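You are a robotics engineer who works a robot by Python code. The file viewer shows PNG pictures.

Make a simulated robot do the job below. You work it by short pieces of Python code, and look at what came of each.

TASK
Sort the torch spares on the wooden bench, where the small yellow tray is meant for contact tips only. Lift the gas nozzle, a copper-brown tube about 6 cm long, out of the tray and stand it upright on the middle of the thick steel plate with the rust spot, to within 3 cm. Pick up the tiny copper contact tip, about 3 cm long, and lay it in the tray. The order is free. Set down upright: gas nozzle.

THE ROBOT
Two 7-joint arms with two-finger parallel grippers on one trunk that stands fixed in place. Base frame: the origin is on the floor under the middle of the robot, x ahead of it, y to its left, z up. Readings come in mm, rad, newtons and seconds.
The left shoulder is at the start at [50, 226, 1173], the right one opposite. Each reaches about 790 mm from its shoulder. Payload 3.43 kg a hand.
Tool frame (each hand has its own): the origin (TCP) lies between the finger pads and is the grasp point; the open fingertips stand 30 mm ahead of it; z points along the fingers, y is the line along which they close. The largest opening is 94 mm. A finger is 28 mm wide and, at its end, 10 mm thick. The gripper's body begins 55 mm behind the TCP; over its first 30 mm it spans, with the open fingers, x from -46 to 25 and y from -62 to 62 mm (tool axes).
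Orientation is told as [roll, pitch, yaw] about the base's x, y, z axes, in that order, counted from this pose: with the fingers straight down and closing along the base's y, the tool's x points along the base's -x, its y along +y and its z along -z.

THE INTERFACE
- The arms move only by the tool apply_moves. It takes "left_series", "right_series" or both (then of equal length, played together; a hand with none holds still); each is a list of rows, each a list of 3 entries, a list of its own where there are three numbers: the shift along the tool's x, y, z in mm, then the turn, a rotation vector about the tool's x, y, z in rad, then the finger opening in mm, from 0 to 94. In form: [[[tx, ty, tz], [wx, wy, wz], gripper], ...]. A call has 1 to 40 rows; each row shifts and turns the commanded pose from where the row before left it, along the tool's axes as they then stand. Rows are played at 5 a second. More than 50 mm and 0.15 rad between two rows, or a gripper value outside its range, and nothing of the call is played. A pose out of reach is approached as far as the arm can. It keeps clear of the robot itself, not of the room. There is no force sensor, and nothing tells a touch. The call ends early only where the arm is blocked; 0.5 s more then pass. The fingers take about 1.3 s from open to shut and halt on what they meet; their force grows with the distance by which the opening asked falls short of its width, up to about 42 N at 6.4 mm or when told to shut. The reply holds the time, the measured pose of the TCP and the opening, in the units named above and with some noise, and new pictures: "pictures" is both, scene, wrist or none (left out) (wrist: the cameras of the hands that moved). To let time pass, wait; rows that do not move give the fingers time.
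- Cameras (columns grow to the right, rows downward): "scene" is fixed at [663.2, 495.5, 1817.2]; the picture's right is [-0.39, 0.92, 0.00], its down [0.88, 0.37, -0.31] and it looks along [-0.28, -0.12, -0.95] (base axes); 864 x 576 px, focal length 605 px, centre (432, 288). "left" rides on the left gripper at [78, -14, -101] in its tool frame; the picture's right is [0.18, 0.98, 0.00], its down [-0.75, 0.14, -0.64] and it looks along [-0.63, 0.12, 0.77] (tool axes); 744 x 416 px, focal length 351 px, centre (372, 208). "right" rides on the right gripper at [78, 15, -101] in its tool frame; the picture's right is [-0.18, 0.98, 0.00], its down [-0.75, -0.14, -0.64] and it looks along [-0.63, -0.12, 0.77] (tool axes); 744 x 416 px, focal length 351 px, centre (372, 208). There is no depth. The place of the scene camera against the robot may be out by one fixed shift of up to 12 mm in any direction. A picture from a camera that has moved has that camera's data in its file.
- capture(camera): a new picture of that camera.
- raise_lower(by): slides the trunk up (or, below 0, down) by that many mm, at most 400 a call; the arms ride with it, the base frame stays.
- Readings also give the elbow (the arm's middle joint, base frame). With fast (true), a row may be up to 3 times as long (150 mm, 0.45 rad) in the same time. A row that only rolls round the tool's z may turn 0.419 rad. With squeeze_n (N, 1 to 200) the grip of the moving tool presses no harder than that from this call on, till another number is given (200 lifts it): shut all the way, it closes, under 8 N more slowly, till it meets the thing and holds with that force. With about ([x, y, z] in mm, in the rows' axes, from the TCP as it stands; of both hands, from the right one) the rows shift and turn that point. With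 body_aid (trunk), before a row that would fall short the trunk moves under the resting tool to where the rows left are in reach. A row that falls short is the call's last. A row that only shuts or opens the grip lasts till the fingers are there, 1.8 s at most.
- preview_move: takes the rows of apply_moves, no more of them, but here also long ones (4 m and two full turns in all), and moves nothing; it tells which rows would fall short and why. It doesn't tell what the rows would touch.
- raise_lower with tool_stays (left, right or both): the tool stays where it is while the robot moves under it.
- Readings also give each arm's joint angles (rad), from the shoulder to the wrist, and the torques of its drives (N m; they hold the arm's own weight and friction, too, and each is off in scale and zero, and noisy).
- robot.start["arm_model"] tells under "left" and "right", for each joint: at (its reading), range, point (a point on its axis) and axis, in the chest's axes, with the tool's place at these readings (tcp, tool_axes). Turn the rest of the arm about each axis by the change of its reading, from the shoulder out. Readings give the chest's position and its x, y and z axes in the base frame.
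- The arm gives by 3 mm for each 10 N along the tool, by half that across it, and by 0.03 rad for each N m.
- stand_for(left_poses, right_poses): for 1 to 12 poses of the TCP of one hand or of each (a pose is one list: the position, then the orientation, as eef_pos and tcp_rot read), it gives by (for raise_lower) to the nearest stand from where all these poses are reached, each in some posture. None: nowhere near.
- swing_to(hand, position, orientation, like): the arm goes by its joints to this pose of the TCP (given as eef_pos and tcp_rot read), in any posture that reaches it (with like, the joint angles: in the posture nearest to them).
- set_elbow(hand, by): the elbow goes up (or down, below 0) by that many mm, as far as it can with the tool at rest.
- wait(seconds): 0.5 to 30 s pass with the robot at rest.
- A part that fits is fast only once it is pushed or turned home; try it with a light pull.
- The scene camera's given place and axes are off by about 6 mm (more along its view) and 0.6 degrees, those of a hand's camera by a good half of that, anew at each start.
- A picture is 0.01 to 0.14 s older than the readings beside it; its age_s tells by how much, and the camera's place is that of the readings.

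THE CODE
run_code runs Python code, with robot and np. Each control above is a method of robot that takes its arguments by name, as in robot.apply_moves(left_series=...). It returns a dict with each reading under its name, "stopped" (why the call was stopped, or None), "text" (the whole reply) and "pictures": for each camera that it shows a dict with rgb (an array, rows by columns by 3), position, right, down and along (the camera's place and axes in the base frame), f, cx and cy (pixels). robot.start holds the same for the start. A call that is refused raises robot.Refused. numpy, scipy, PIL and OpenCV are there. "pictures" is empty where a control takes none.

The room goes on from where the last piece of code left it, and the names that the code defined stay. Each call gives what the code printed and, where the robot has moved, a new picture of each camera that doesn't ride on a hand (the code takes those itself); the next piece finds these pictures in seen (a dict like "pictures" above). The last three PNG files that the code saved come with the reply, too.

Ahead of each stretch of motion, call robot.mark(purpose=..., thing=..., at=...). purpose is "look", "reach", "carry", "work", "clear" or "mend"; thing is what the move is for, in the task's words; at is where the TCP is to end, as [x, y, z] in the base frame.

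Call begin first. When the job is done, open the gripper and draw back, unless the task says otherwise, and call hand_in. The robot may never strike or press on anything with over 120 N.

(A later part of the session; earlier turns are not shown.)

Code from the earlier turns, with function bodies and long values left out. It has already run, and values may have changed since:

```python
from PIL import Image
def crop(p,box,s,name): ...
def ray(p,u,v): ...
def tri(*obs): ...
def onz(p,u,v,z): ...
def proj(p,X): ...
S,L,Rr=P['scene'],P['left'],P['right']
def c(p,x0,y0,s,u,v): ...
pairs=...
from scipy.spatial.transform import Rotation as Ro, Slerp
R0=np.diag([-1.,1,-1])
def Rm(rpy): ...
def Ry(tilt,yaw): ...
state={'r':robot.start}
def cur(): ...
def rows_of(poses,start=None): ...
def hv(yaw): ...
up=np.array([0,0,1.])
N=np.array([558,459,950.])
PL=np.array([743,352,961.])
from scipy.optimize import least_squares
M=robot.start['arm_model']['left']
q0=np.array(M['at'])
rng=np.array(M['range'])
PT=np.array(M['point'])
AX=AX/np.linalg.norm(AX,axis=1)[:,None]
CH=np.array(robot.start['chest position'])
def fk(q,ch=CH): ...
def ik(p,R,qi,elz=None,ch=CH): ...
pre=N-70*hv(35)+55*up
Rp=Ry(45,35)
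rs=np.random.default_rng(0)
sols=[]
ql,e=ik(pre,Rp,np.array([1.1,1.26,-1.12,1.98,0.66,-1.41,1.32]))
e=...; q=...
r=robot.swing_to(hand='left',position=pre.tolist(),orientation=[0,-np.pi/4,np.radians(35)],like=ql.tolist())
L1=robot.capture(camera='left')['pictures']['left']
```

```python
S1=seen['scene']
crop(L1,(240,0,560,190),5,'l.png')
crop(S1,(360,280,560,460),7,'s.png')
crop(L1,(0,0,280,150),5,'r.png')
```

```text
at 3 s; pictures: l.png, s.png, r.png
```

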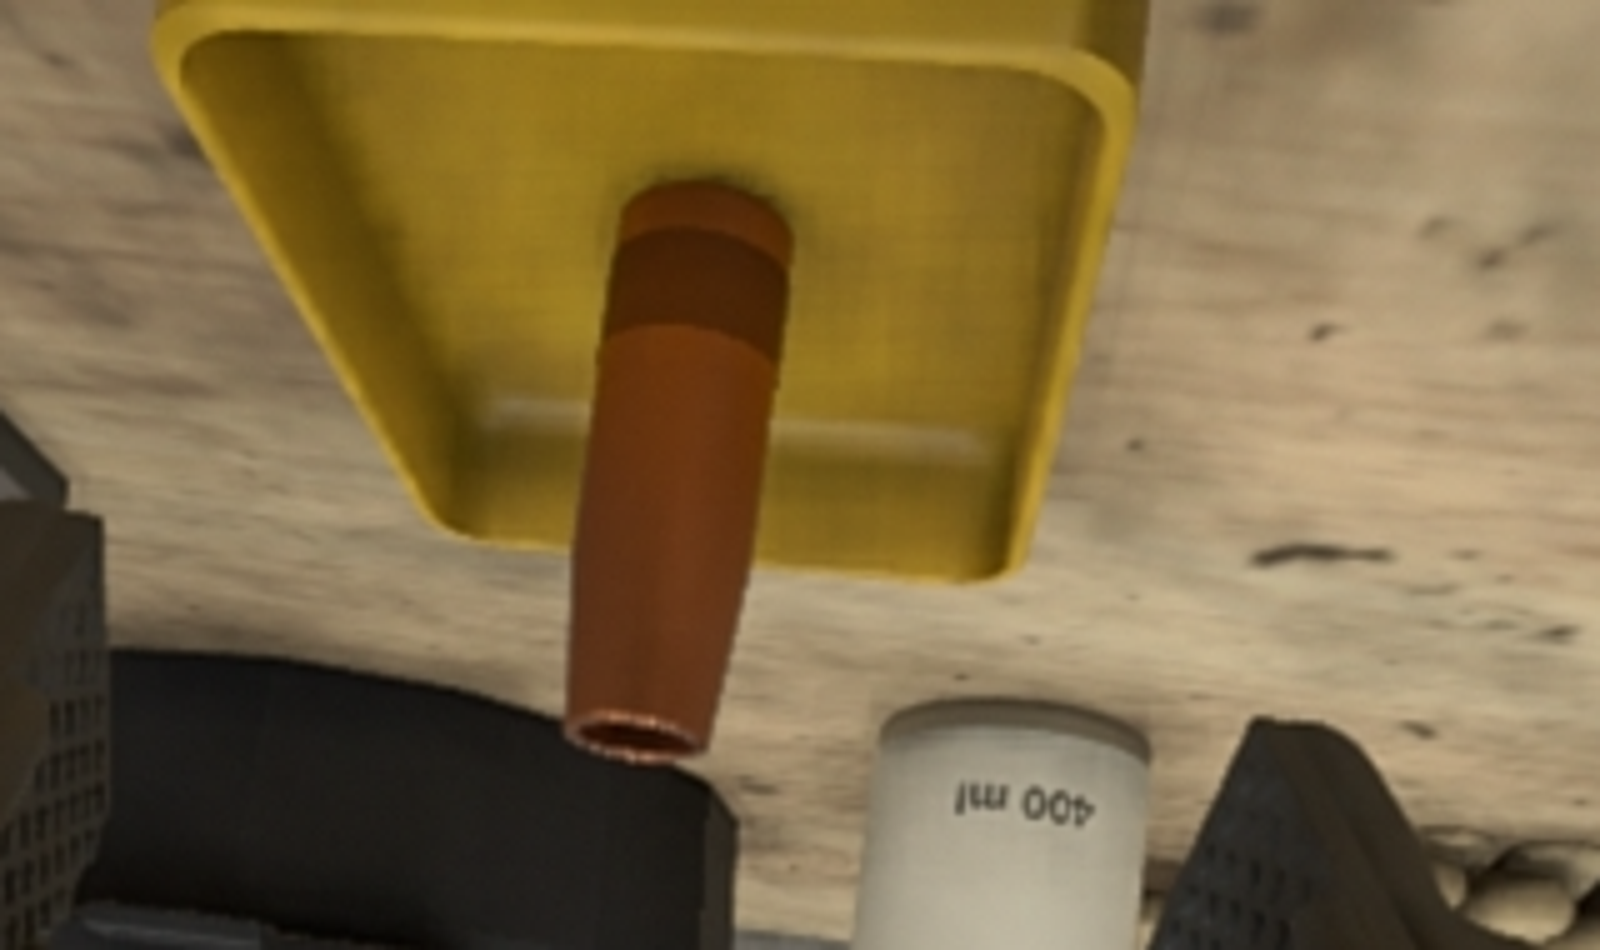

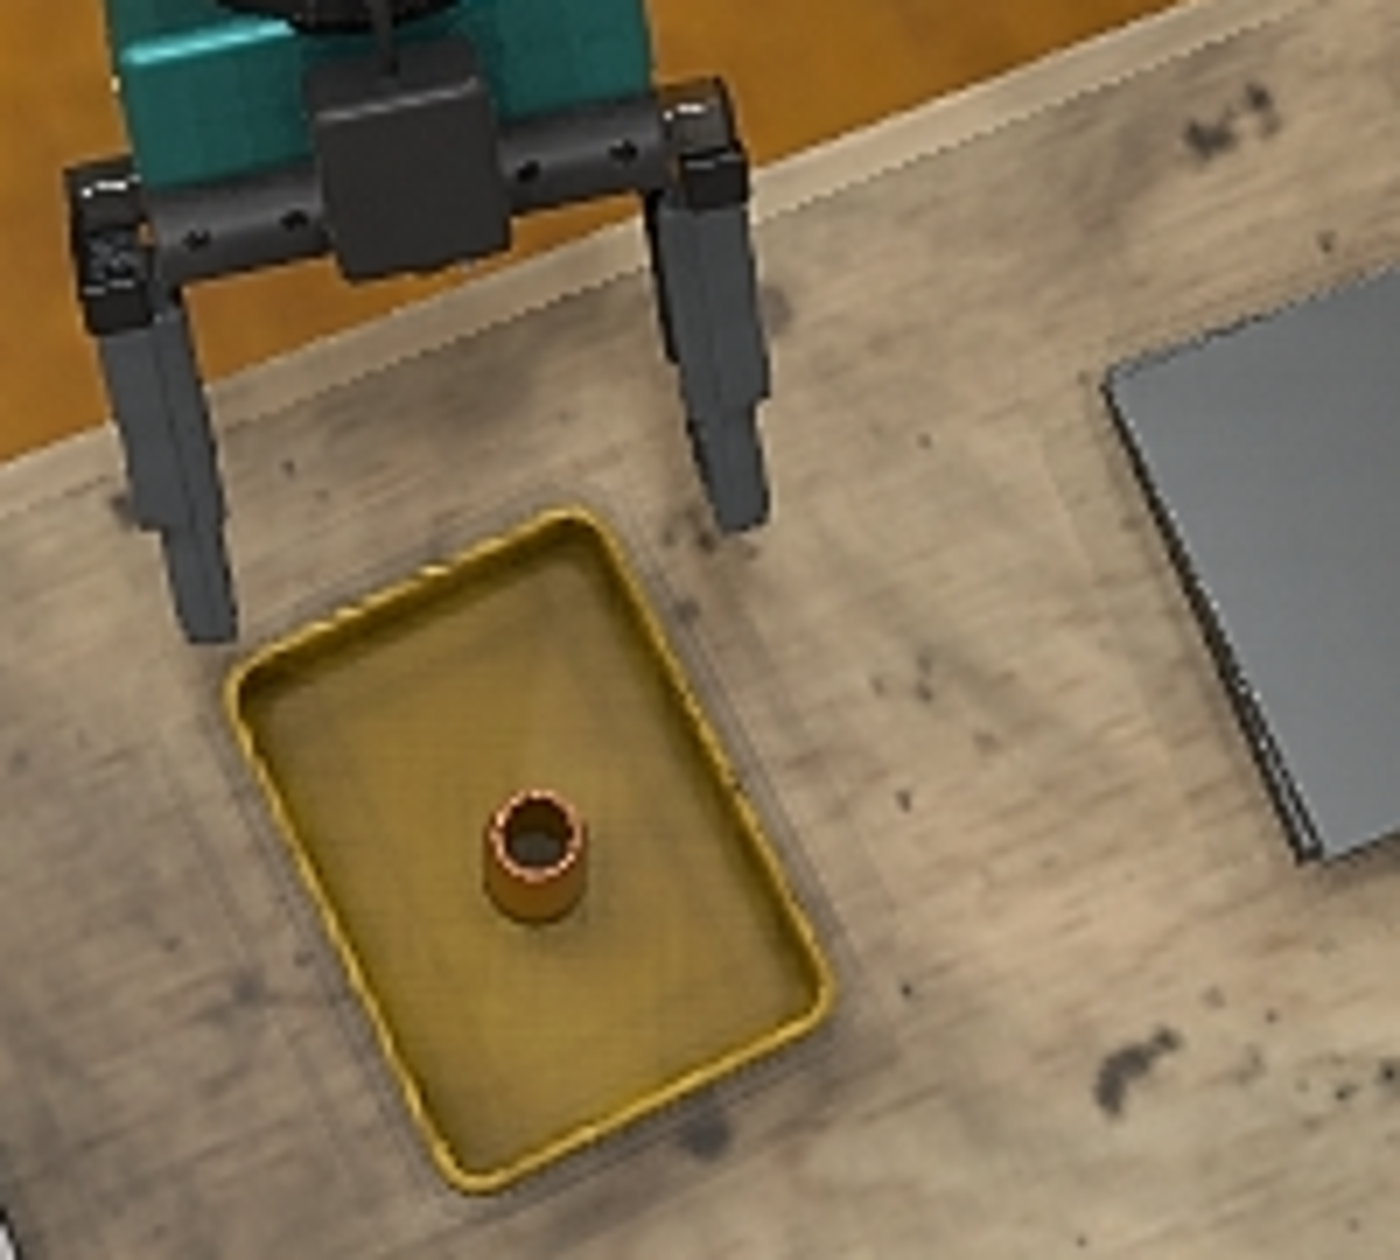

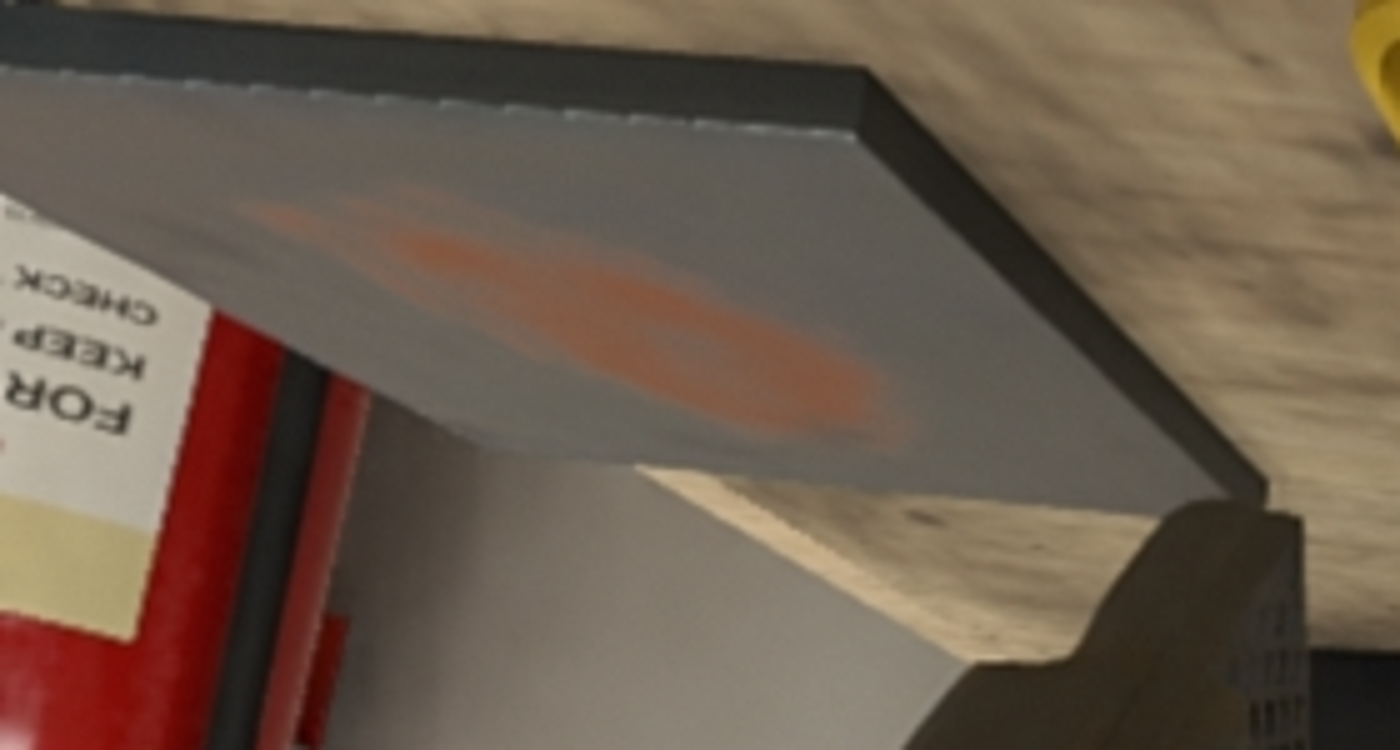

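```python
pT,RT=cur()
def tool2(p,R,v): return p+R@np.array(v,float)
for v in [(14,-47,30),(-14,-47,30),(14,47,30),(-14,47,30)]:
    print(v,proj(L1,tool2(pT,RT,v)),(proj(S1,tool2(pT,RT,v))-[360,280])*7)
crop(L1,(220,85,300,205),9,'l.png');crop(L1,(450,130,530,250),9,'r.png')
print('noz top',tri(c(L1,240,0,5,636,737),c(S1,360,280,7,538,835)))
print('A',tri(c(L1,240,0,5,1323,331),c(S1,360,280,7,904,800)),tri(c(L1,240,0,5,1323,331),c(L,360,220,9,1046,341)))
print('B',tri(c(L1,240,0,5,1135,444),c(S1,360,280,7,907,989)))
print('pl',tri(c(L1,0,0,5,856,136),c(S,220,240,3,397,582)))
```

```text
(14, -47, 30) [256.47 101.71] [243.74 594.7 ]
(-14, -47, 30) [257.94 162.12] [258.   673.79]
(14, 47, 30) [485.11 141.16] [698.73 495.74]
(-14, 47, 30) [462.11 193.28] [726.42 571.28]
noz top (array([557. , 459.7, 968.3]), [1.2, 1.2])
A (array([512.5, 525.4, 902.7]), [0.1, 0.1]) (array([516.1, 530.8, 899.8]), [0.7, 0.7])
B (array([549.1, 540.5, 902.2]), [0.2, 0.2])
pl (array([644. , 365.5, 910.9]), [3.9, 3.9])
at 3 s; pictures: l.png, r.png
```

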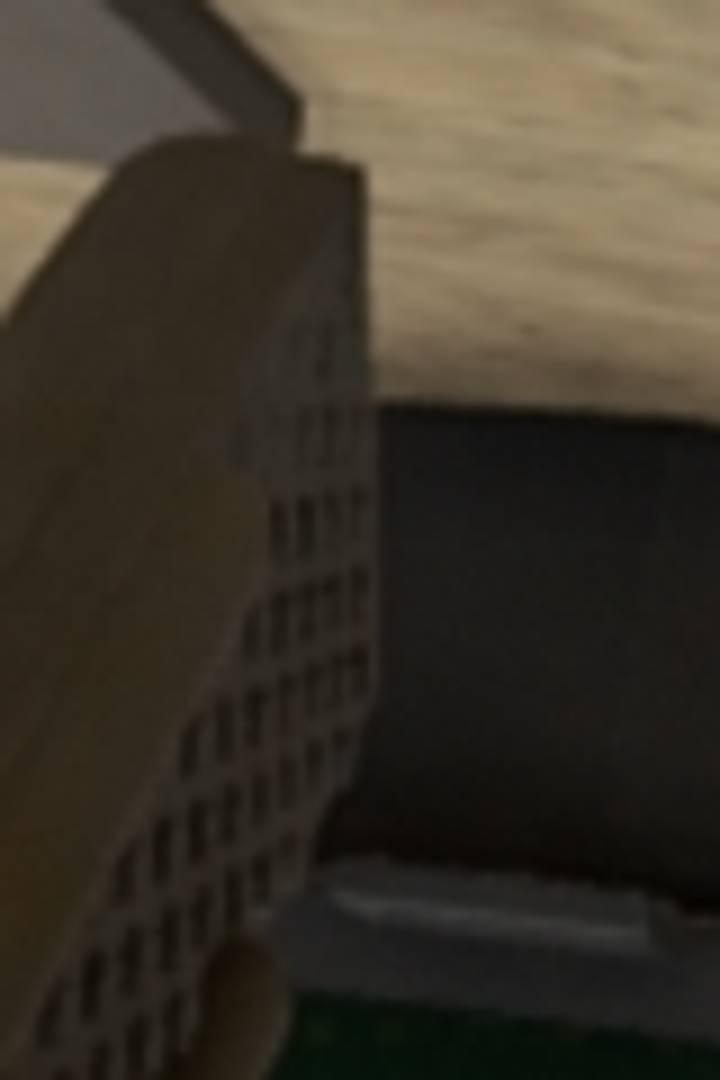

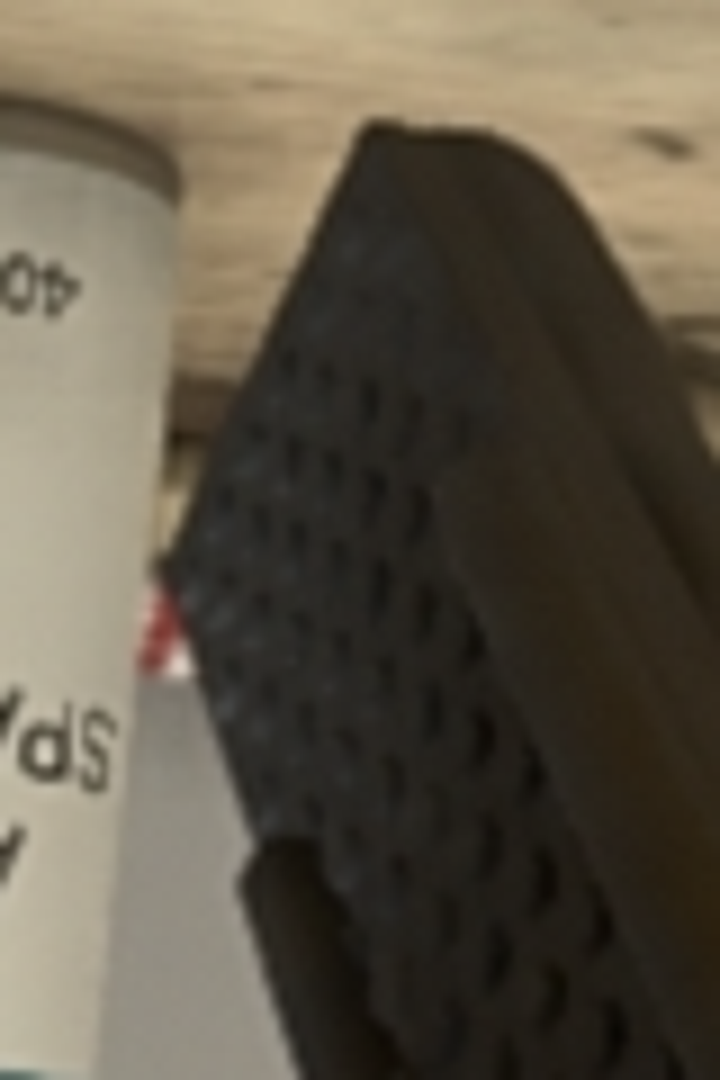

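```python
views={'S':(S,'S',None),'L0':(L,'L',Rm(robot.start['left_tcp_rot'])),'R0':(Rr,'R',Rm(robot.start['right_tcp_rot'])),'L1':(L1,'L',RT)}
def uv(x0,y0,s,u,v): return (x0+u/s,y0+v/s)
F={}  # name -> (plane tag, {view:uv})
for k,(a,b) in pairs.items():
    F[k]=('b' if k[0]=='s' else None,{'L0':uv(520,80,6,*a),'S':uv(500,250,6,*b)})
F['spot']=('b',{'R0':uv(560,130,6,672,298),'S':uv(220,240,3,360,531)})
F['pc']=('p',{'R0':uv(560,130,6,826,370),'S':uv(220,240,3,397,582),'L1':uv(0,0,5,856,136)})
F['pcb']=('b',{'R0':uv(560,130,6,797,342),'L1':uv(0,0,5,864,68)})
F['pc2']=('p',{'S':uv(220,240,3,492,820),'L1':uv(0,0,5,1265,516)})
F['A']=('b',{'S':uv(360,280,7,904,800),'L1':uv(240,0,5,1323,331),'L0':uv(360,220,9,1046,341)})
F['B']=('b',{'S':uv(360,280,7,907,989),'L1':uv(240,0,5,1135,444)})
F['C']=('b',{'S':uv(360,280,7,924,685),'L1':uv(240,0,5,1490,260)})
F['D']=('b',{'S':uv(360,280,7,686,608),'L1':uv(240,0,5,1228,17),'L0':uv(360,220,9,737,207)})
F['E']=('b',{'S':uv(360,280,7,1385,1073),'L1':uv(240,0,5,1557,633)})
F['G']=('b',{'S':uv(380,340,9,728,153),'L0':uv(360,220,9,760,133)})
F['H']=('b',{'S':uv(380,340,9,191,61),'L0':uv(360,220,9,148,152)})
F['noz']=(None,{'S':uv(360,280,7,538,835),'L1':uv(240,0,5,636,737)})
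known=[('L1',tool2(pT,RT,v),o,0.8) for v,o in [((14,-47,30),(260.6,103.7)),((-14,-47,30),(262.2,163.3)),((14,47,30),(490.6,143.6)),((-14,47,30),(467.8,193.3))]]
known+=[('S',tool2(pT,RT,(-14,-52,30)),uv(360,280,7,212,641),1.5),('S',tool2(pT,RT,(-14,52,30)),uv(360,280,7,745,528),1.5)]
def corr(p,kind,Rt,x):
    i={'S':0,'L':6,'R':12}[kind];t=x[i:i+3];w=x[i+3:i+6]
    if Rt is not None: t=Rt@t;w=Rt@w
    Q=Ro.from_rotvec(w).as_matrix();o=dict(p)
    o['position']=p['position']+t
    for k in('right','down','along'): o[k]=Q@p[k]
    return o
def bundle(verbose=True):
    names=list(F);X0=[tri(*[(views[v][0],*o) for v,o in F[n][1].items()])[0] for n in names]
    x0=np.r_[np.zeros(18),905,917,np.ravel(X0)]
    def f(x):
        C={k:corr(*v,x) for k,v in views.items()};e=[]
        for j,n in enumerate(names):
            X=x[20+3*j:23+3*j]
            for v,o in F[n][1].items(): e+=list((proj(C[v],X)-o)/0.6)
            if F[n][0]=='b': e.append((X[2]-x[18])/0.3)
            if F[n][0]=='p': e.append((X[2]-x[19])/0.3)
        for v,X,o,s in known: e+=list((proj(C[v],X)-o)/s)
        e+=list(x[0:3]/7)+list(x[3:6]/0.008)+list(x[6:9]/2.5)+list(x[9:12]/0.005)+list(x[12:15]/2.5)+list(x[15:18]/0.005)
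        return np.array(e)
    s=least_squares(f,x0,loss='soft_l1',f_scale=2,x_scale='jac');x=s.x
    sd=np.sqrt(np.diag(np.linalg.inv(s.jac.T@s.jac)))
    C={k:corr(*v,x) for k,v in views.items()}
    print('S',x[:3],np.degrees(x[3:6]),'L',x[6:9],np.degrees(x[9:12]),'R',x[12:15],np.degrees(x[15:18]),'bench,plate',x[18:20],sd[18:20])
    Xs={}
    for j,n in enumerate(names):
        X=x[20+3*j:23+3*j];Xs[n]=X
        if verbose: print(n,X,sd[20+3*j:23+3*j],{v:(proj(C[v],X)-o).round(1).tolist() for v,o in F[n][1].items()})
    if verbose:
        for v,X,o,s_ in known: print(v,proj(C[v],X)-o)
    return x,C,Xs
xb,C,Xs=bundle()
```

```text
S [ 0.75  3.68 -9.45] [ 0.17 -0.26  0.61] L [ 0.2  -2.14  1.03] [ 0.01 -0.15 -0.06] R [ 1.34 -0.61  2.17] [ 0.24  0.28 -0.08] bench,plate [898.81 906.75] [0.86 0.87]
tip [295.36 589.15 901.72] [0.77 1.49 1.52] {'L0': [-0.0, 0.0], 'S': [0.0, -0.0]}
s1 [340.84 545.34 898.79] [0.78 1.24 0.91] {'L0': [-0.1, 0.1], 'S': [0.2, -0.2]}
s2 [354.27 537.72 898.8 ] [0.79 1.21 0.91] {'L0': [0.1, 0.0], 'S': [-0.2, -0.0]}
s3 [331.76 604.76 898.81] [0.78 1.44 0.91] {'L0': [-0.0, 0.0], 'S': [0.0, -0.1]}
s4 [366.2  570.53 898.81] [0.8  1.32 0.91] {'L0': [-0.0, 0.1], 'S': [0.1, -0.1]}
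s5 [336.03 653.42 898.81] [0.79 1.62 0.91] {'L0': [0.0, 0.0], 'S': [-0.0, -0.0]}
s6 [241.   661.72 898.78] [0.8  1.69 0.91] {'L0': [0.1, 0.1], 'S': [-0.1, -0.2]}
s7 [376.75 789.61 898.85] [0.87 2.19 0.91] {'L0': [0.1, -0.3], 'S': [-0.2, 0.3]}
pl1 [416.34 695.2  915.61] [0.84 1.81 1.42] {'L0': [0.1, -0.0], 'S': [-0.2, 0.1]}
pl1b [339.33 617.34 916.14] [0.78 1.52 1.4 ] {'L0': [-0.1, 0.0], 'S': [0.1, -0.1]}
pl2 [306.4  652.29 915.27] [0.79 1.73 1.44] {'L0': [0.4, -0.1], 'S': [-0.7, 0.4]}
pl2b [384.46 727.86 916.97] [0.85 1.98 1.43] {'L0': [-0.5, 0.1], 'S': [0.7, -0.4]}
spot [635.76 340.27 898.77] [1.54 0.88 0.9 ] {'R0': [0.0, 0.4], 'S': [0.2, -0.3]}
pc [651.96 369.07 906.87] [1.55 0.62 0.84] {'R0': [0.1, -0.4], 'S': [0.0, 0.6], 'L1': [-0.0, -0.2]}
pcb [651.13 368.44 898.81] [1.77 0.65 0.87] {'R0': [-0.1, -0.2], 'L1': [0.0, 0.1]}
pc2 [730.76 456.4  906.63] [1.73 1.07 0.89] {'S': [0.4, -0.2], 'L1': [-0.3, 0.5]}
A [517.86 529.98 898.78] [0.72 1.22 0.89] {'S': [-0.0, -0.1], 'L1': [-0.1, 0.2], 'L0': [0.1, -0.3]}
B [554.72 545.04 898.79] [0.88 1.35 0.89] {'S': [-0.2, 0.0], 'L1': [0.1, 0.1]}
C [494.75 525.03 898.93] [0.63 1.25 0.89] {'S': [-0.3, 0.8], 'L1': [0.2, -0.2]}
D [498.29 471.47 898.8 ] [0.68 0.94 0.9 ] {'S': [-0.0, -0.1], 'L1': [-0.0, 0.0], 'L0': [0.0, -0.0]}
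E [531.14 643.76 898.91] [0.68 1.77 0.9 ] {'S': [0.1, 0.2], 'L1': [0.0, -0.4]}
G [482.51 469.83 898.8 ] [0.99 1.09 0.91] {'S': [0.1, -0.1], 'L0': [-0.0, 0.1]}
H [504.04 379.72 898.79] [1.12 0.93 0.91] {'S': [-0.1, -0.1], 'L0': [0.1, 0.1]}
noz [563.75 464.13 965.97] [1.05 0.96 0.57] {'S': [0.0, -0.0], 'L1': [-0.0, -0.0]}
L1 [ 0.79 -0.59]
L1 [0.07 0.16]
L1 [-0.22 -0.78]
L1 [-1.14  1.51]
S [ 0.88 -1.02]
S [-0.34 -0.39]
at 3 s; pictures: none, as the robot has not moved
```

```python
import cv2
def draw(p,pts,box,s,name,lines=()):
    im=np.array(Image.fromarray(p['rgb']).crop(box).resize(((box[2]-box[0])*s,(box[3]-box[1])*s),Image.BICUBIC))
    for X in pts:
        u=((proj(p,X)-box[:2])*s).round().astype(int);cv2.circle(im,tuple(map(int,u)),2,(0,255,255),-1)
    Image.fromarray(im).save(name)
n=Xs['noz'];pts=[]
for z,rad in [(901,11),(920,11),(940,11),(950,11),(966,8.3)]:
    pts+=[[n[0]+rad*np.cos(a),n[1]+rad*np.sin(a),z] for a in np.linspace(0,6.28,30)]
draw(C['L1'],pts,(240,0,560,190),5,'l.png')
tr=[]
for a,b in [((570,513),(1110,78)),((232,690),(175,35)),((470,1188),(450,530)),((826,1005),(1005,572))]:
    print('tray rim',tri((C['S'],*uv(360,280,7,*a)),(C['L1'],*uv(240,0,5,*b))))
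pc=[onz(C['S'],*uv(220,240,3,*u),907) for u in [(397,582),(492,820),(170,972),(85,724)]]
print(np.round(pc,1),np.mean(pc,0))
print('helmet base',[onz(C['L1'],u/2,v/2,899).round() for u,v in [(525,260),(620,265),(700,287),(765,312)]])
print('helmet top?',[onz(C['S'],u,v,z).round() for u,v in [(392,562),(420,549),(459,549)] for z in (1000,1100,1200)])
print(tri((C['S'],392,562),(C['L1'],515/2,363/2)))
```

```text
tray rim (array([492.4, 443.1, 923.3]), [1.8, 1.8])
tray rim (array([556. , 392. , 921.9]), [0.4, 0.4])
tray rim (array([629.3, 477.1, 922.2]), [0.5, 0.5])
tray rim (array([566.1, 530.7, 921.4]), [0.9, 0.9])
[[651.2 368.7 907. ]
 [731.1 456.1 907. ]
 [848.1 348.7 907. ]
 [768.6 261.6 907. ]] [749.74 358.78 907.  ]
helmet base [array([832., 513., 899.]), array([776., 549., 899.]), array([763., 601., 899.]), array([765., 662., 899.])]
helmet top? [array([ 771.,  493., 1000.]), array([ 758.,  494., 1100.]), array([ 745.,  494., 1200.]), array([ 744.,  518., 1000.]), array([ 734.,  516., 1100.]), array([ 724.,  514., 1200.]), array([ 725.,  563., 1000.]), array([ 718.,  555., 1100.]), array([ 710.,  547., 1200.])]
(array([774.8, 492.7, 972.3]), [0.1, 0.1])
at 3 s; pictures: l.png
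```

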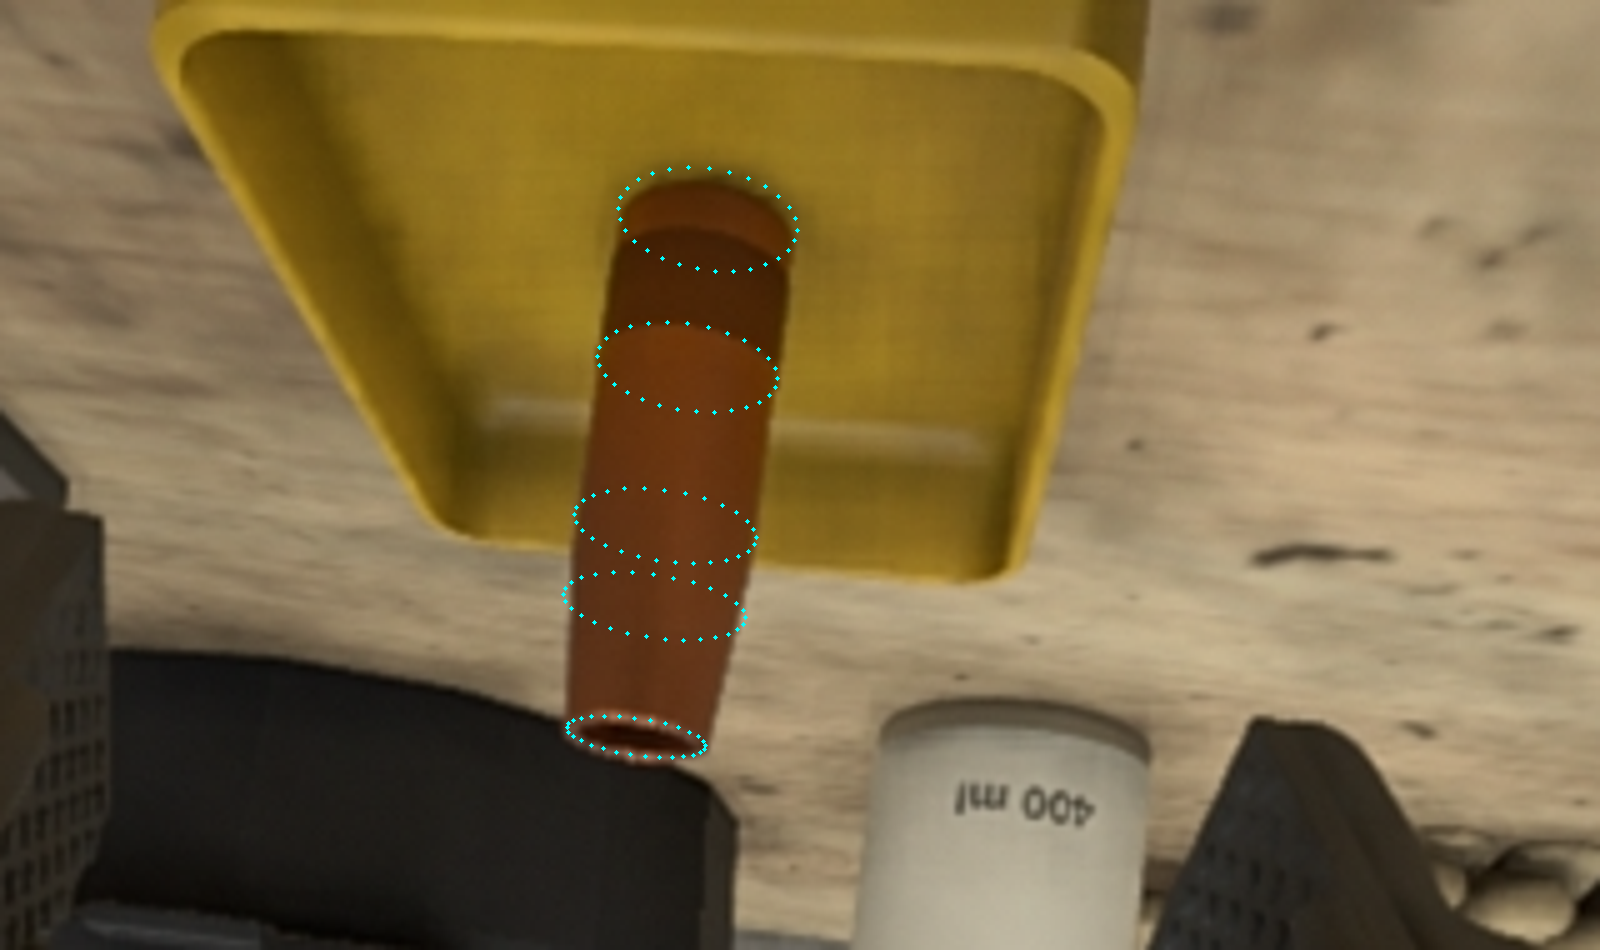

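```python
def ease(s): return s*s*(3-2*s)
def path(ctrl,R1,n,g0,g1,gn=None,rs=(0,1),start=None):
    """Bezier through control points from the present pose, eased; turn within share rs; grip over first gn rows"""
    p,R=start or cur();P_=[p]+[np.array(c_,float) for c_ in ctrl];sl=Slerp([0,1],Ro.from_matrix([R,R1]));out=[];gn=gn or n
    for i in range(1,n+1):
        t=i/n;s=ease(t);Q=list(P_)
        while len(Q)>1: Q=[a*(1-s)+b*s for a,b in zip(Q,Q[1:])]
        out.append((Q[0],sl(ease(np.clip((t-rs[0])/(rs[1]-rs[0]),0,1))).as_matrix(),g0+(g1-g0)*min(1,i/gn)))
    return out
def go(poses,**k):
    rows=rows_of(poses)
    print('max step',max(np.linalg.norm(r_[0]) for r_ in rows).round(1),max(np.linalg.norm(r_[1]) for r_ in rows).round(3))
    r=robot.apply_moves(left_series=rows,**k);state['r']=r
    print({k:r[k] for k in('stopped','clock','left_eef_pos','left_tcp_rot','left_opening','left_joint angles','left_joint torques','left_elbow','chest position')})
    return r
def look(name):
    p=robot.capture(camera='left')['pictures']['left'];views[name]=(p,'L',cur()[1]);C[name]=corr(*views[name],xb);return C[name]
Rg=Ry(45,40);G=np.array([n[0],n[1],935])-10*Rg[:,2];print(G)
ps=path([G-35*Rg[:,2],G],Rg,8,94,42,gn=3,rs=(0,.7))
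print(robot.preview_move(left_series=rows_of(ps))['text'])
robot.mark(purpose='reach',thing='gas nozzle',at=G.tolist())
go(ps)
L2=look('L2');p,R=cur()
pts=[[n[0]+11*np.cos(a),n[1]+11*np.sin(a),z] for a in np.linspace(0,6.28,30) for z in (902.5,935)]
draw(L2,pts,(0,0,744,416),2,'l.png')
```

```text
[558.34 459.58 942.07]
every row is in reach
max step 18.2 0.022
{'stopped': None, 'clock': 4.5, 'left_eef_pos': [558.6, 460.3, 942.0], 'left_tcp_rot': [0.007, -0.783, 0.686], 'left_opening': 42.2, 'left_joint angles': [0.995, 1.096, -1.11, 1.611, 0.569, -1.244, 1.295], 'left_joint torques': [7.79, 4.92, 4.71, 1.87, -0.47, 0.36, 0.06], 'left_elbow': [186.9, 485.8, 1097.3], 'chest position': [0.8, 0.4, 1172.8]}
at 5 s; pictures: scene, l.png
```

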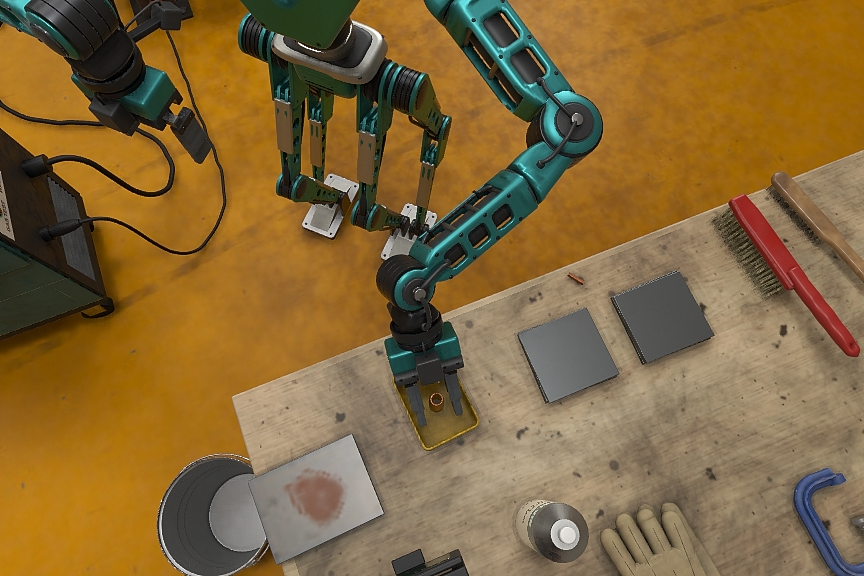

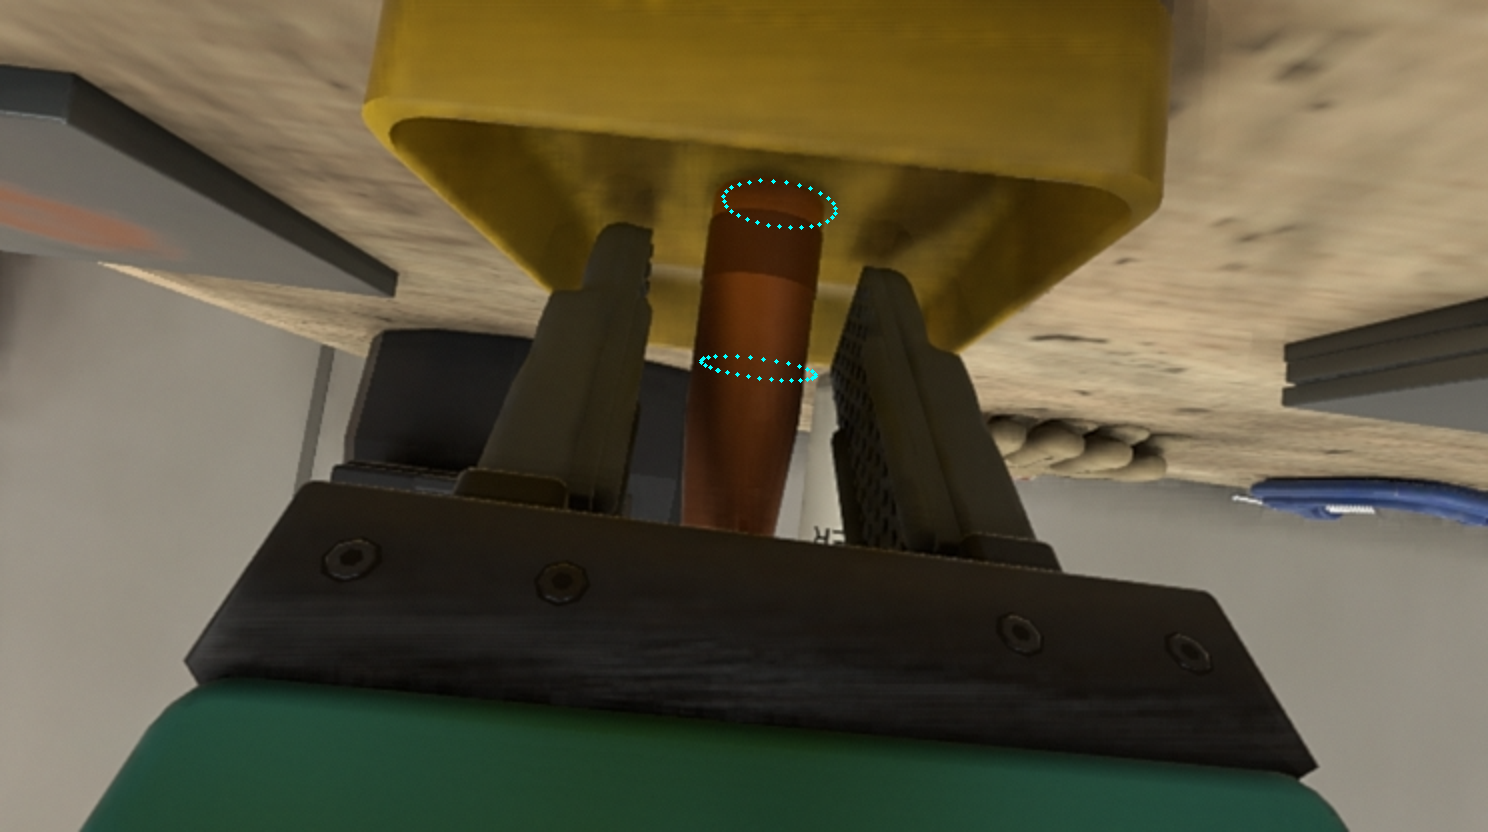

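```python
r=robot.apply_moves(left_series=[[[0,0,0],[0,0,0],0]],squeeze_n=20);state['r']=r
print({k:r[k] for k in('stopped','clock','left_eef_pos','left_tcp_rot','left_opening')})
L3=look('L3');crop(L3,(0,0,744,416),2,'l.png');pg,Rgr=cur()
crop(robot.capture(camera='scene')['pictures']['scene'],(380,340,500,460),8,'s.png')
```

```text
{'stopped': None, 'clock': 6.1, 'left_eef_pos': [558.4, 460.1, 942.4], 'left_tcp_rot': [0.003, -0.787, 0.692], 'left_opening': 23.1}
at 6 s; pictures: scene, l.png, s.png
```

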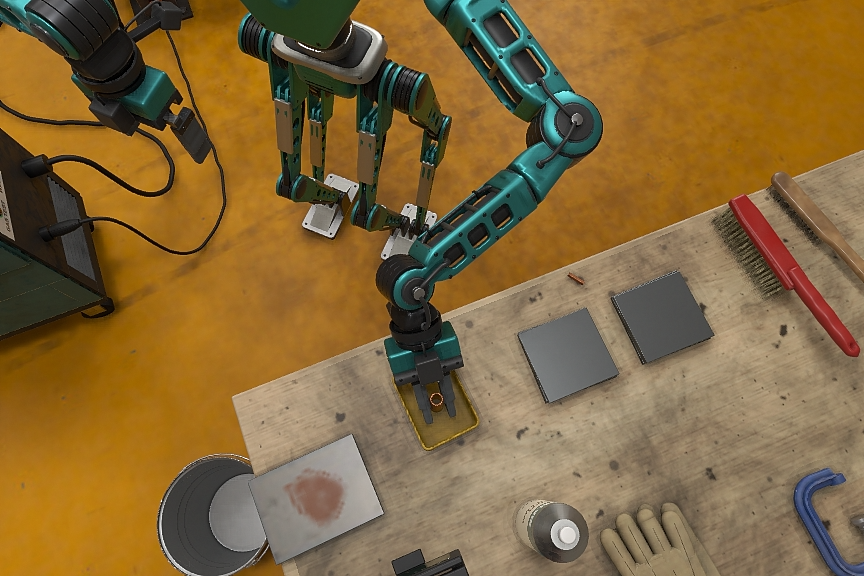

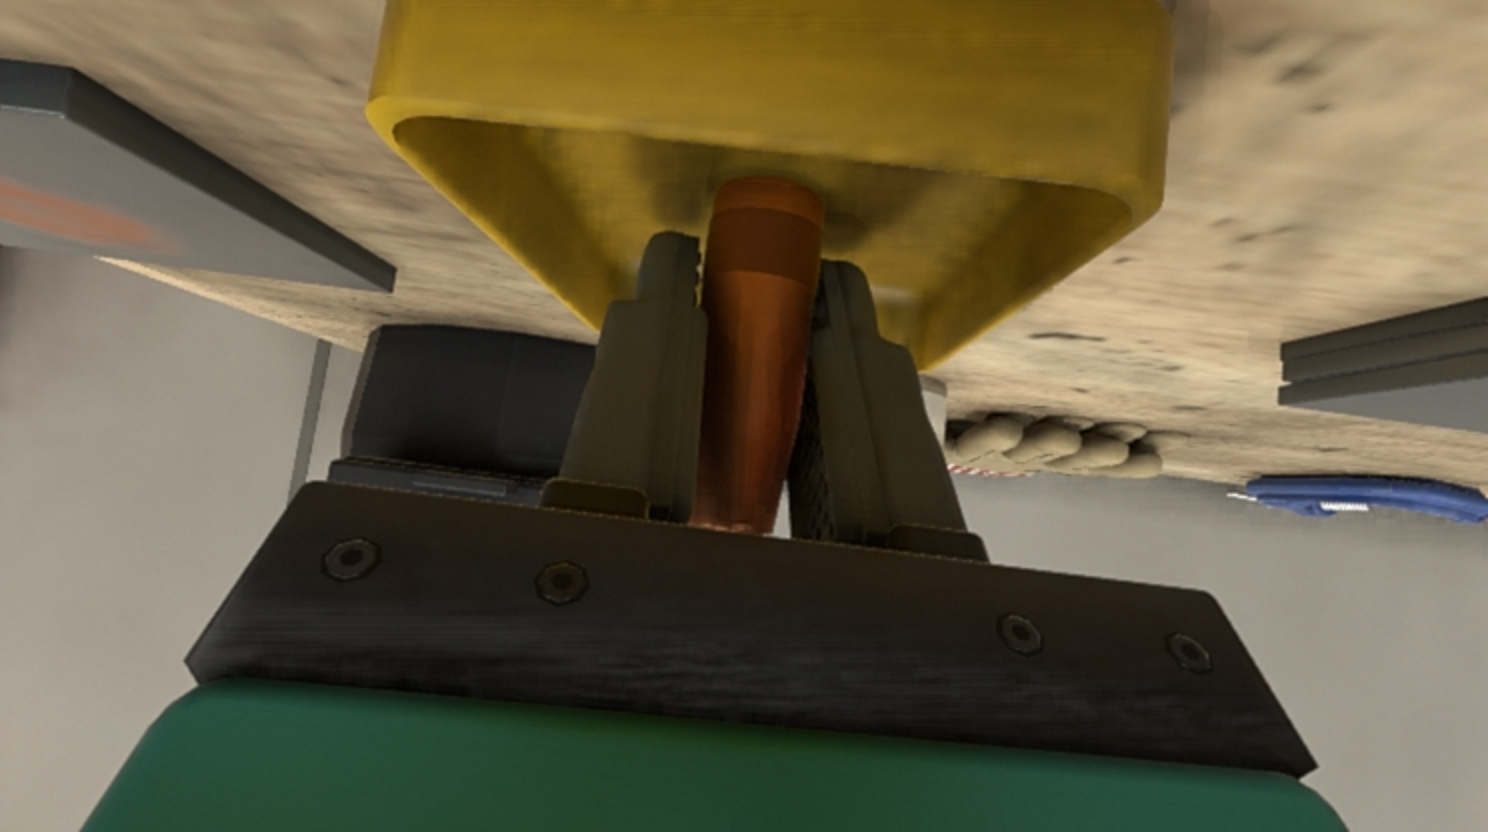

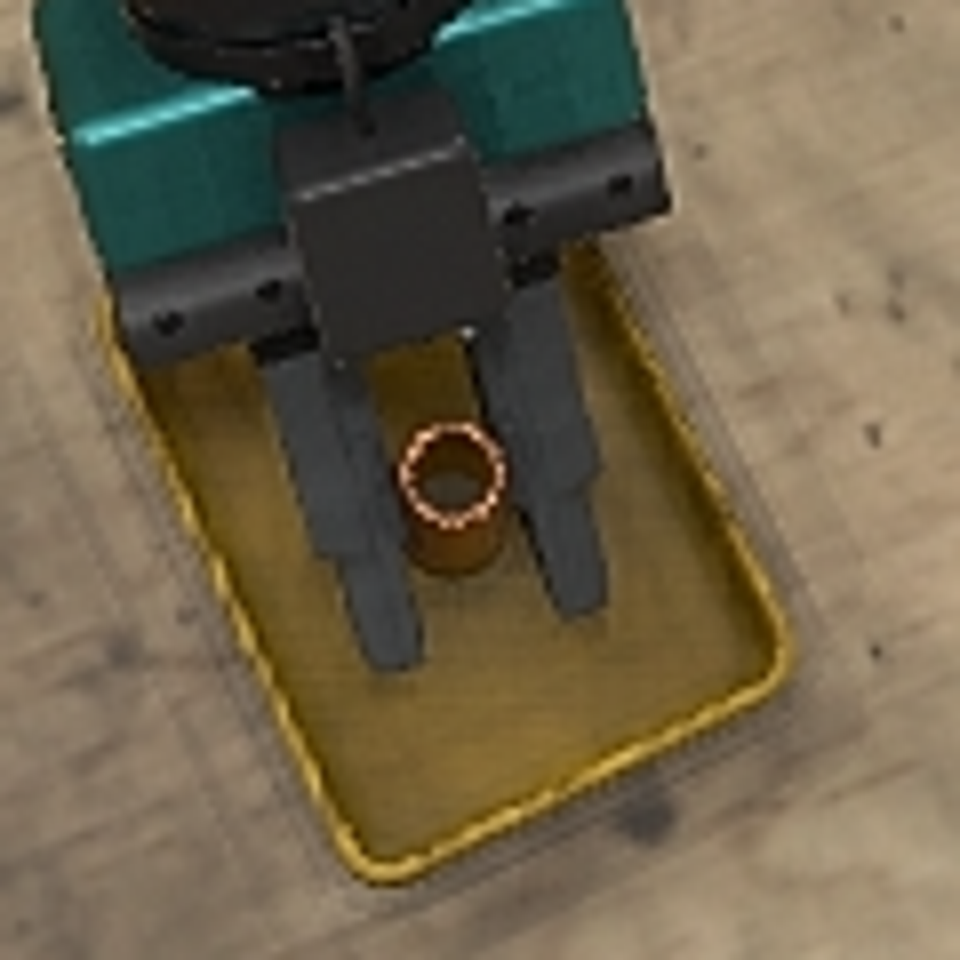

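```python
Rp2=Ry(45,13);PC=np.array([749.7,358.8]);Tp=np.array([*PC,935+4.5])-10*Rp2[:,2];print(Tp)
p,R=cur()
ps=path([p+95*up,Tp+80*up,Tp+9*up],Rp2,16,0,0,rs=(.15,.85))
pv=robot.preview_move(left_series=rows_of(ps))['text'];print(pv)
if 'every row' in pv:
    robot.mark(purpose='carry',thing='gas nozzle',at=Tp.tolist())
    go(ps)
    L4=look('L4');crop(L4,(0,0,744,416),2,'l.png')
```

```text
[742.81 357.21 946.57]
every row is in reach
max step 29.3 0.062
{'stopped': None, 'clock': 9.6, 'left_eef_pos': [742.7, 357.6, 956.0], 'left_tcp_rot': [0.002, -0.784, 0.231], 'left_opening': 23.1, 'left_joint angles': [1.274, 0.471, -1.086, 0.67, 0.796, -0.853, 0.496], 'left_joint torques': [12.19, 0.97, 2.62, 3.48, -0.15, 1.02, 0.06], 'left_elbow': [317.1, 350.3, 1096.8], 'chest position': [-0.6, -0.2, 1169.3]}
at 10 s; pictures: scene, l.png
```

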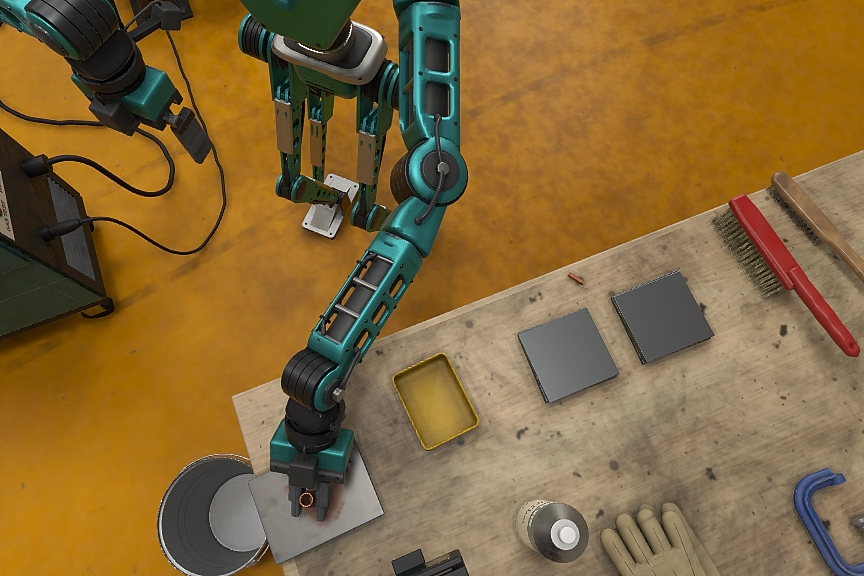

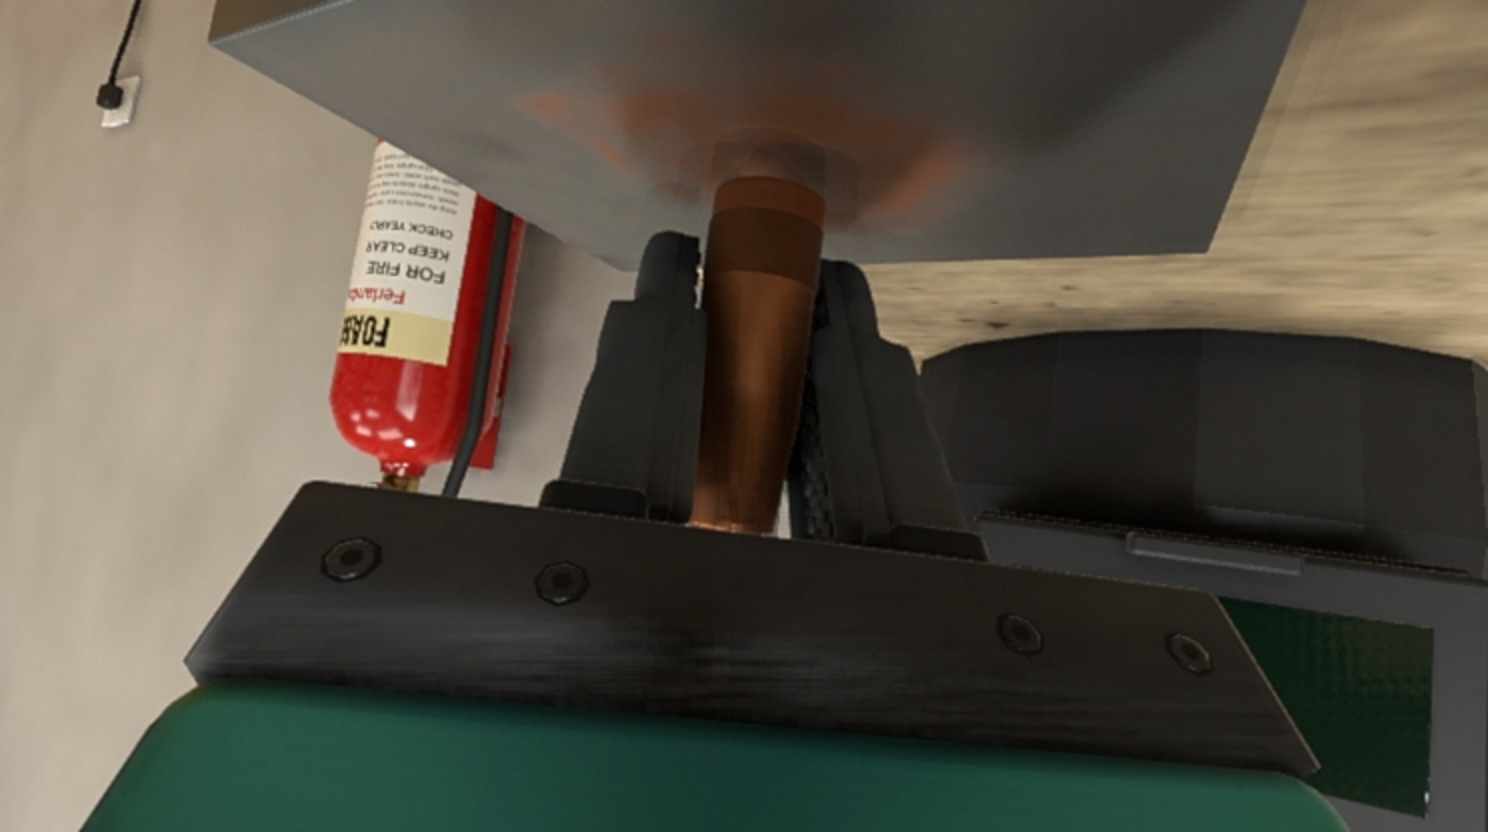

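```python
F['pc2'][1]['L4']=(604.2,126.2);F['pc2'][1]['L3']=(393/2,292/2);F['pc'][1]['L3']=(65/2,113/2);F['pcb'][1]['L3']=(73/2,68/2)
F['pc4']=('p',{'S':uv(220,240,3,85,724),'L4':(104.5,21)})
F['pc3']=('p',{'S':uv(220,240,3,170,972),'L4':(310,135)})
xb,C,Xs=bundle(False)
for k in('pc','pc2','pc3','pc4'): print(k,Xs[k],{v:(proj(C[v],Xs[k])-o).round(1).tolist() for v,o in F[k][1].items()})
print('mid',np.mean([Xs[k] for k in('pc','pc2','pc3','pc4')],0),'noz',Xs['noz'])
# nozzle base near edge: same pixel in L3 and L4
for nm,xy in(('L3',Xs['noz'][:2]),('L4',PC)):
    o,d=ray(C[nm],770/2,176/2);t=(np.linalg.norm(xy-o[:2])-11.5)/np.linalg.norm(d[:2]);print(nm,o+t*d)
o,d=ray(C['L4'],772/2,130/2);t=(np.linalg.norm(PC-o[:2])-11.5)/np.linalg.norm(d[:2]);print('shadow',o+t*d)
crop(L4,(300,40,480,160),7,'l.png')
```

```text
S [-4.64  7.62 -5.72] [-0.17 -0.6   0.52] L [ 0.68 -1.79  0.58] [ 0.13 -0.21  0.  ] R [ 1.4  -0.93  2.17] [ 0.26  0.27 -0.1 ] bench,plate [899.44 908.06] [0.48 0.42]
pc [650.78 367.76 907.99] {'R0': [0.2, -0.4], 'S': [0.7, 0.2], 'L1': [-1.2, 0.2], 'L3': [0.2, -0.0]}
pc2 [732.09 455.35 908.  ] {'S': [0.4, 0.8], 'L1': [-1.4, 1.7], 'L4': [0.5, -0.1], 'L3': [-0.3, -0.6]}
pc3 [849.27 345.43 908.24] {'S': [-0.7, 0.1], 'L4': [0.4, -0.5]}
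pc4 [768.37 257.58 908.01] {'S': [-0.6, -0.6], 'L4': [0.1, 0.1]}
mid [750.13 356.53 908.06] noz [562.89 463.2  966.33]
L3 [555.97 453.91 903.56]
L4 [739.52 353.14 916.37]
shadow [739.76 352.46 907.71]
at 10 s; pictures: l.png
```

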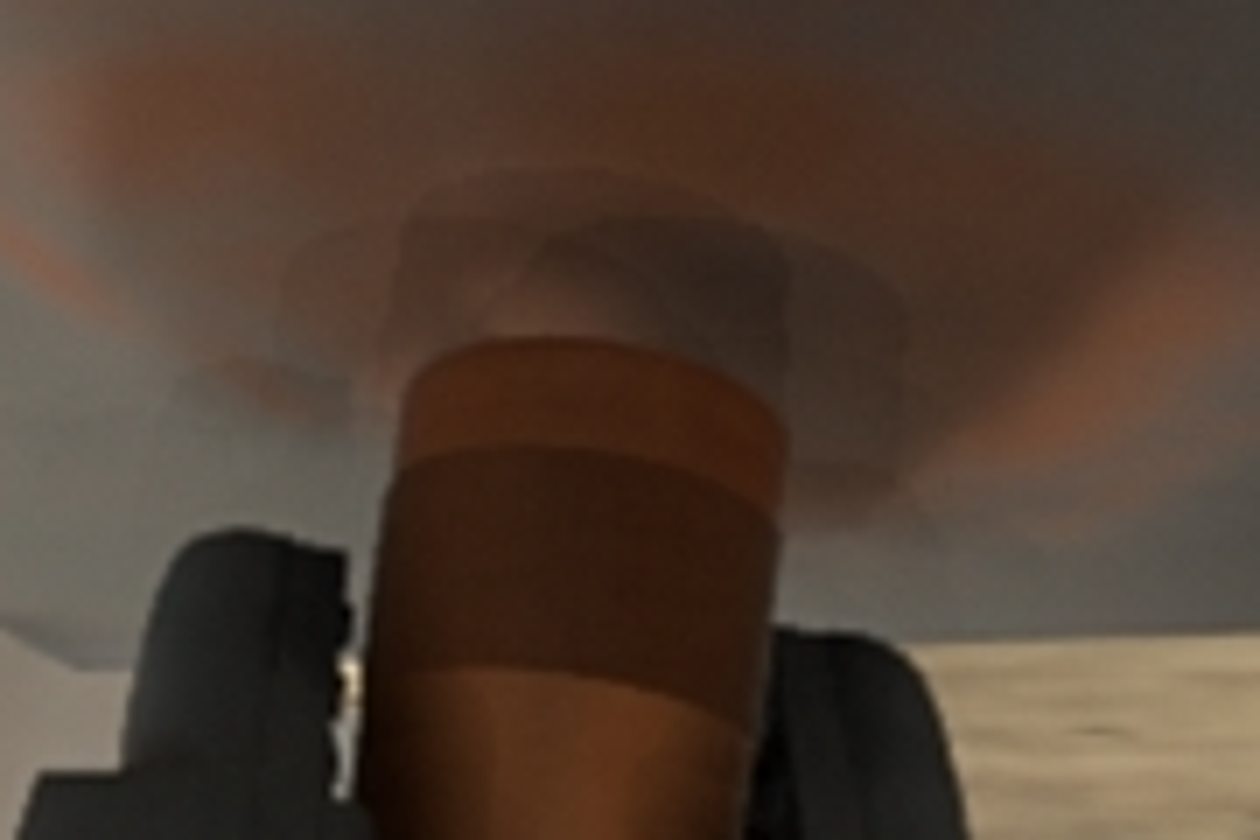

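```python
p,R=cur()
go(path([p-8.8*up],R,4,0,0))
L5=look('L5');crop(L5,(300,40,480,160),7,'l.png')
```

```text
max step 3.0 0.0
{'stopped': None, 'clock': 10.7, 'left_eef_pos': [742.9, 357.7, 947.7], 'left_tcp_rot': [0.001, -0.786, 0.232], 'left_opening': 23.1, 'left_joint angles': [1.264, 0.464, -1.086, 0.658, 0.791, -0.836, 0.496], 'left_joint torques': [11.85, 1.88, 2.46, 3.39, -0.08, 0.69, 0.08], 'left_elbow': [319.1, 345.3, 1095.5], 'chest position': [-0.7, -0.2, 1169.3]}
at 11 s; pictures: scene, l.png
```

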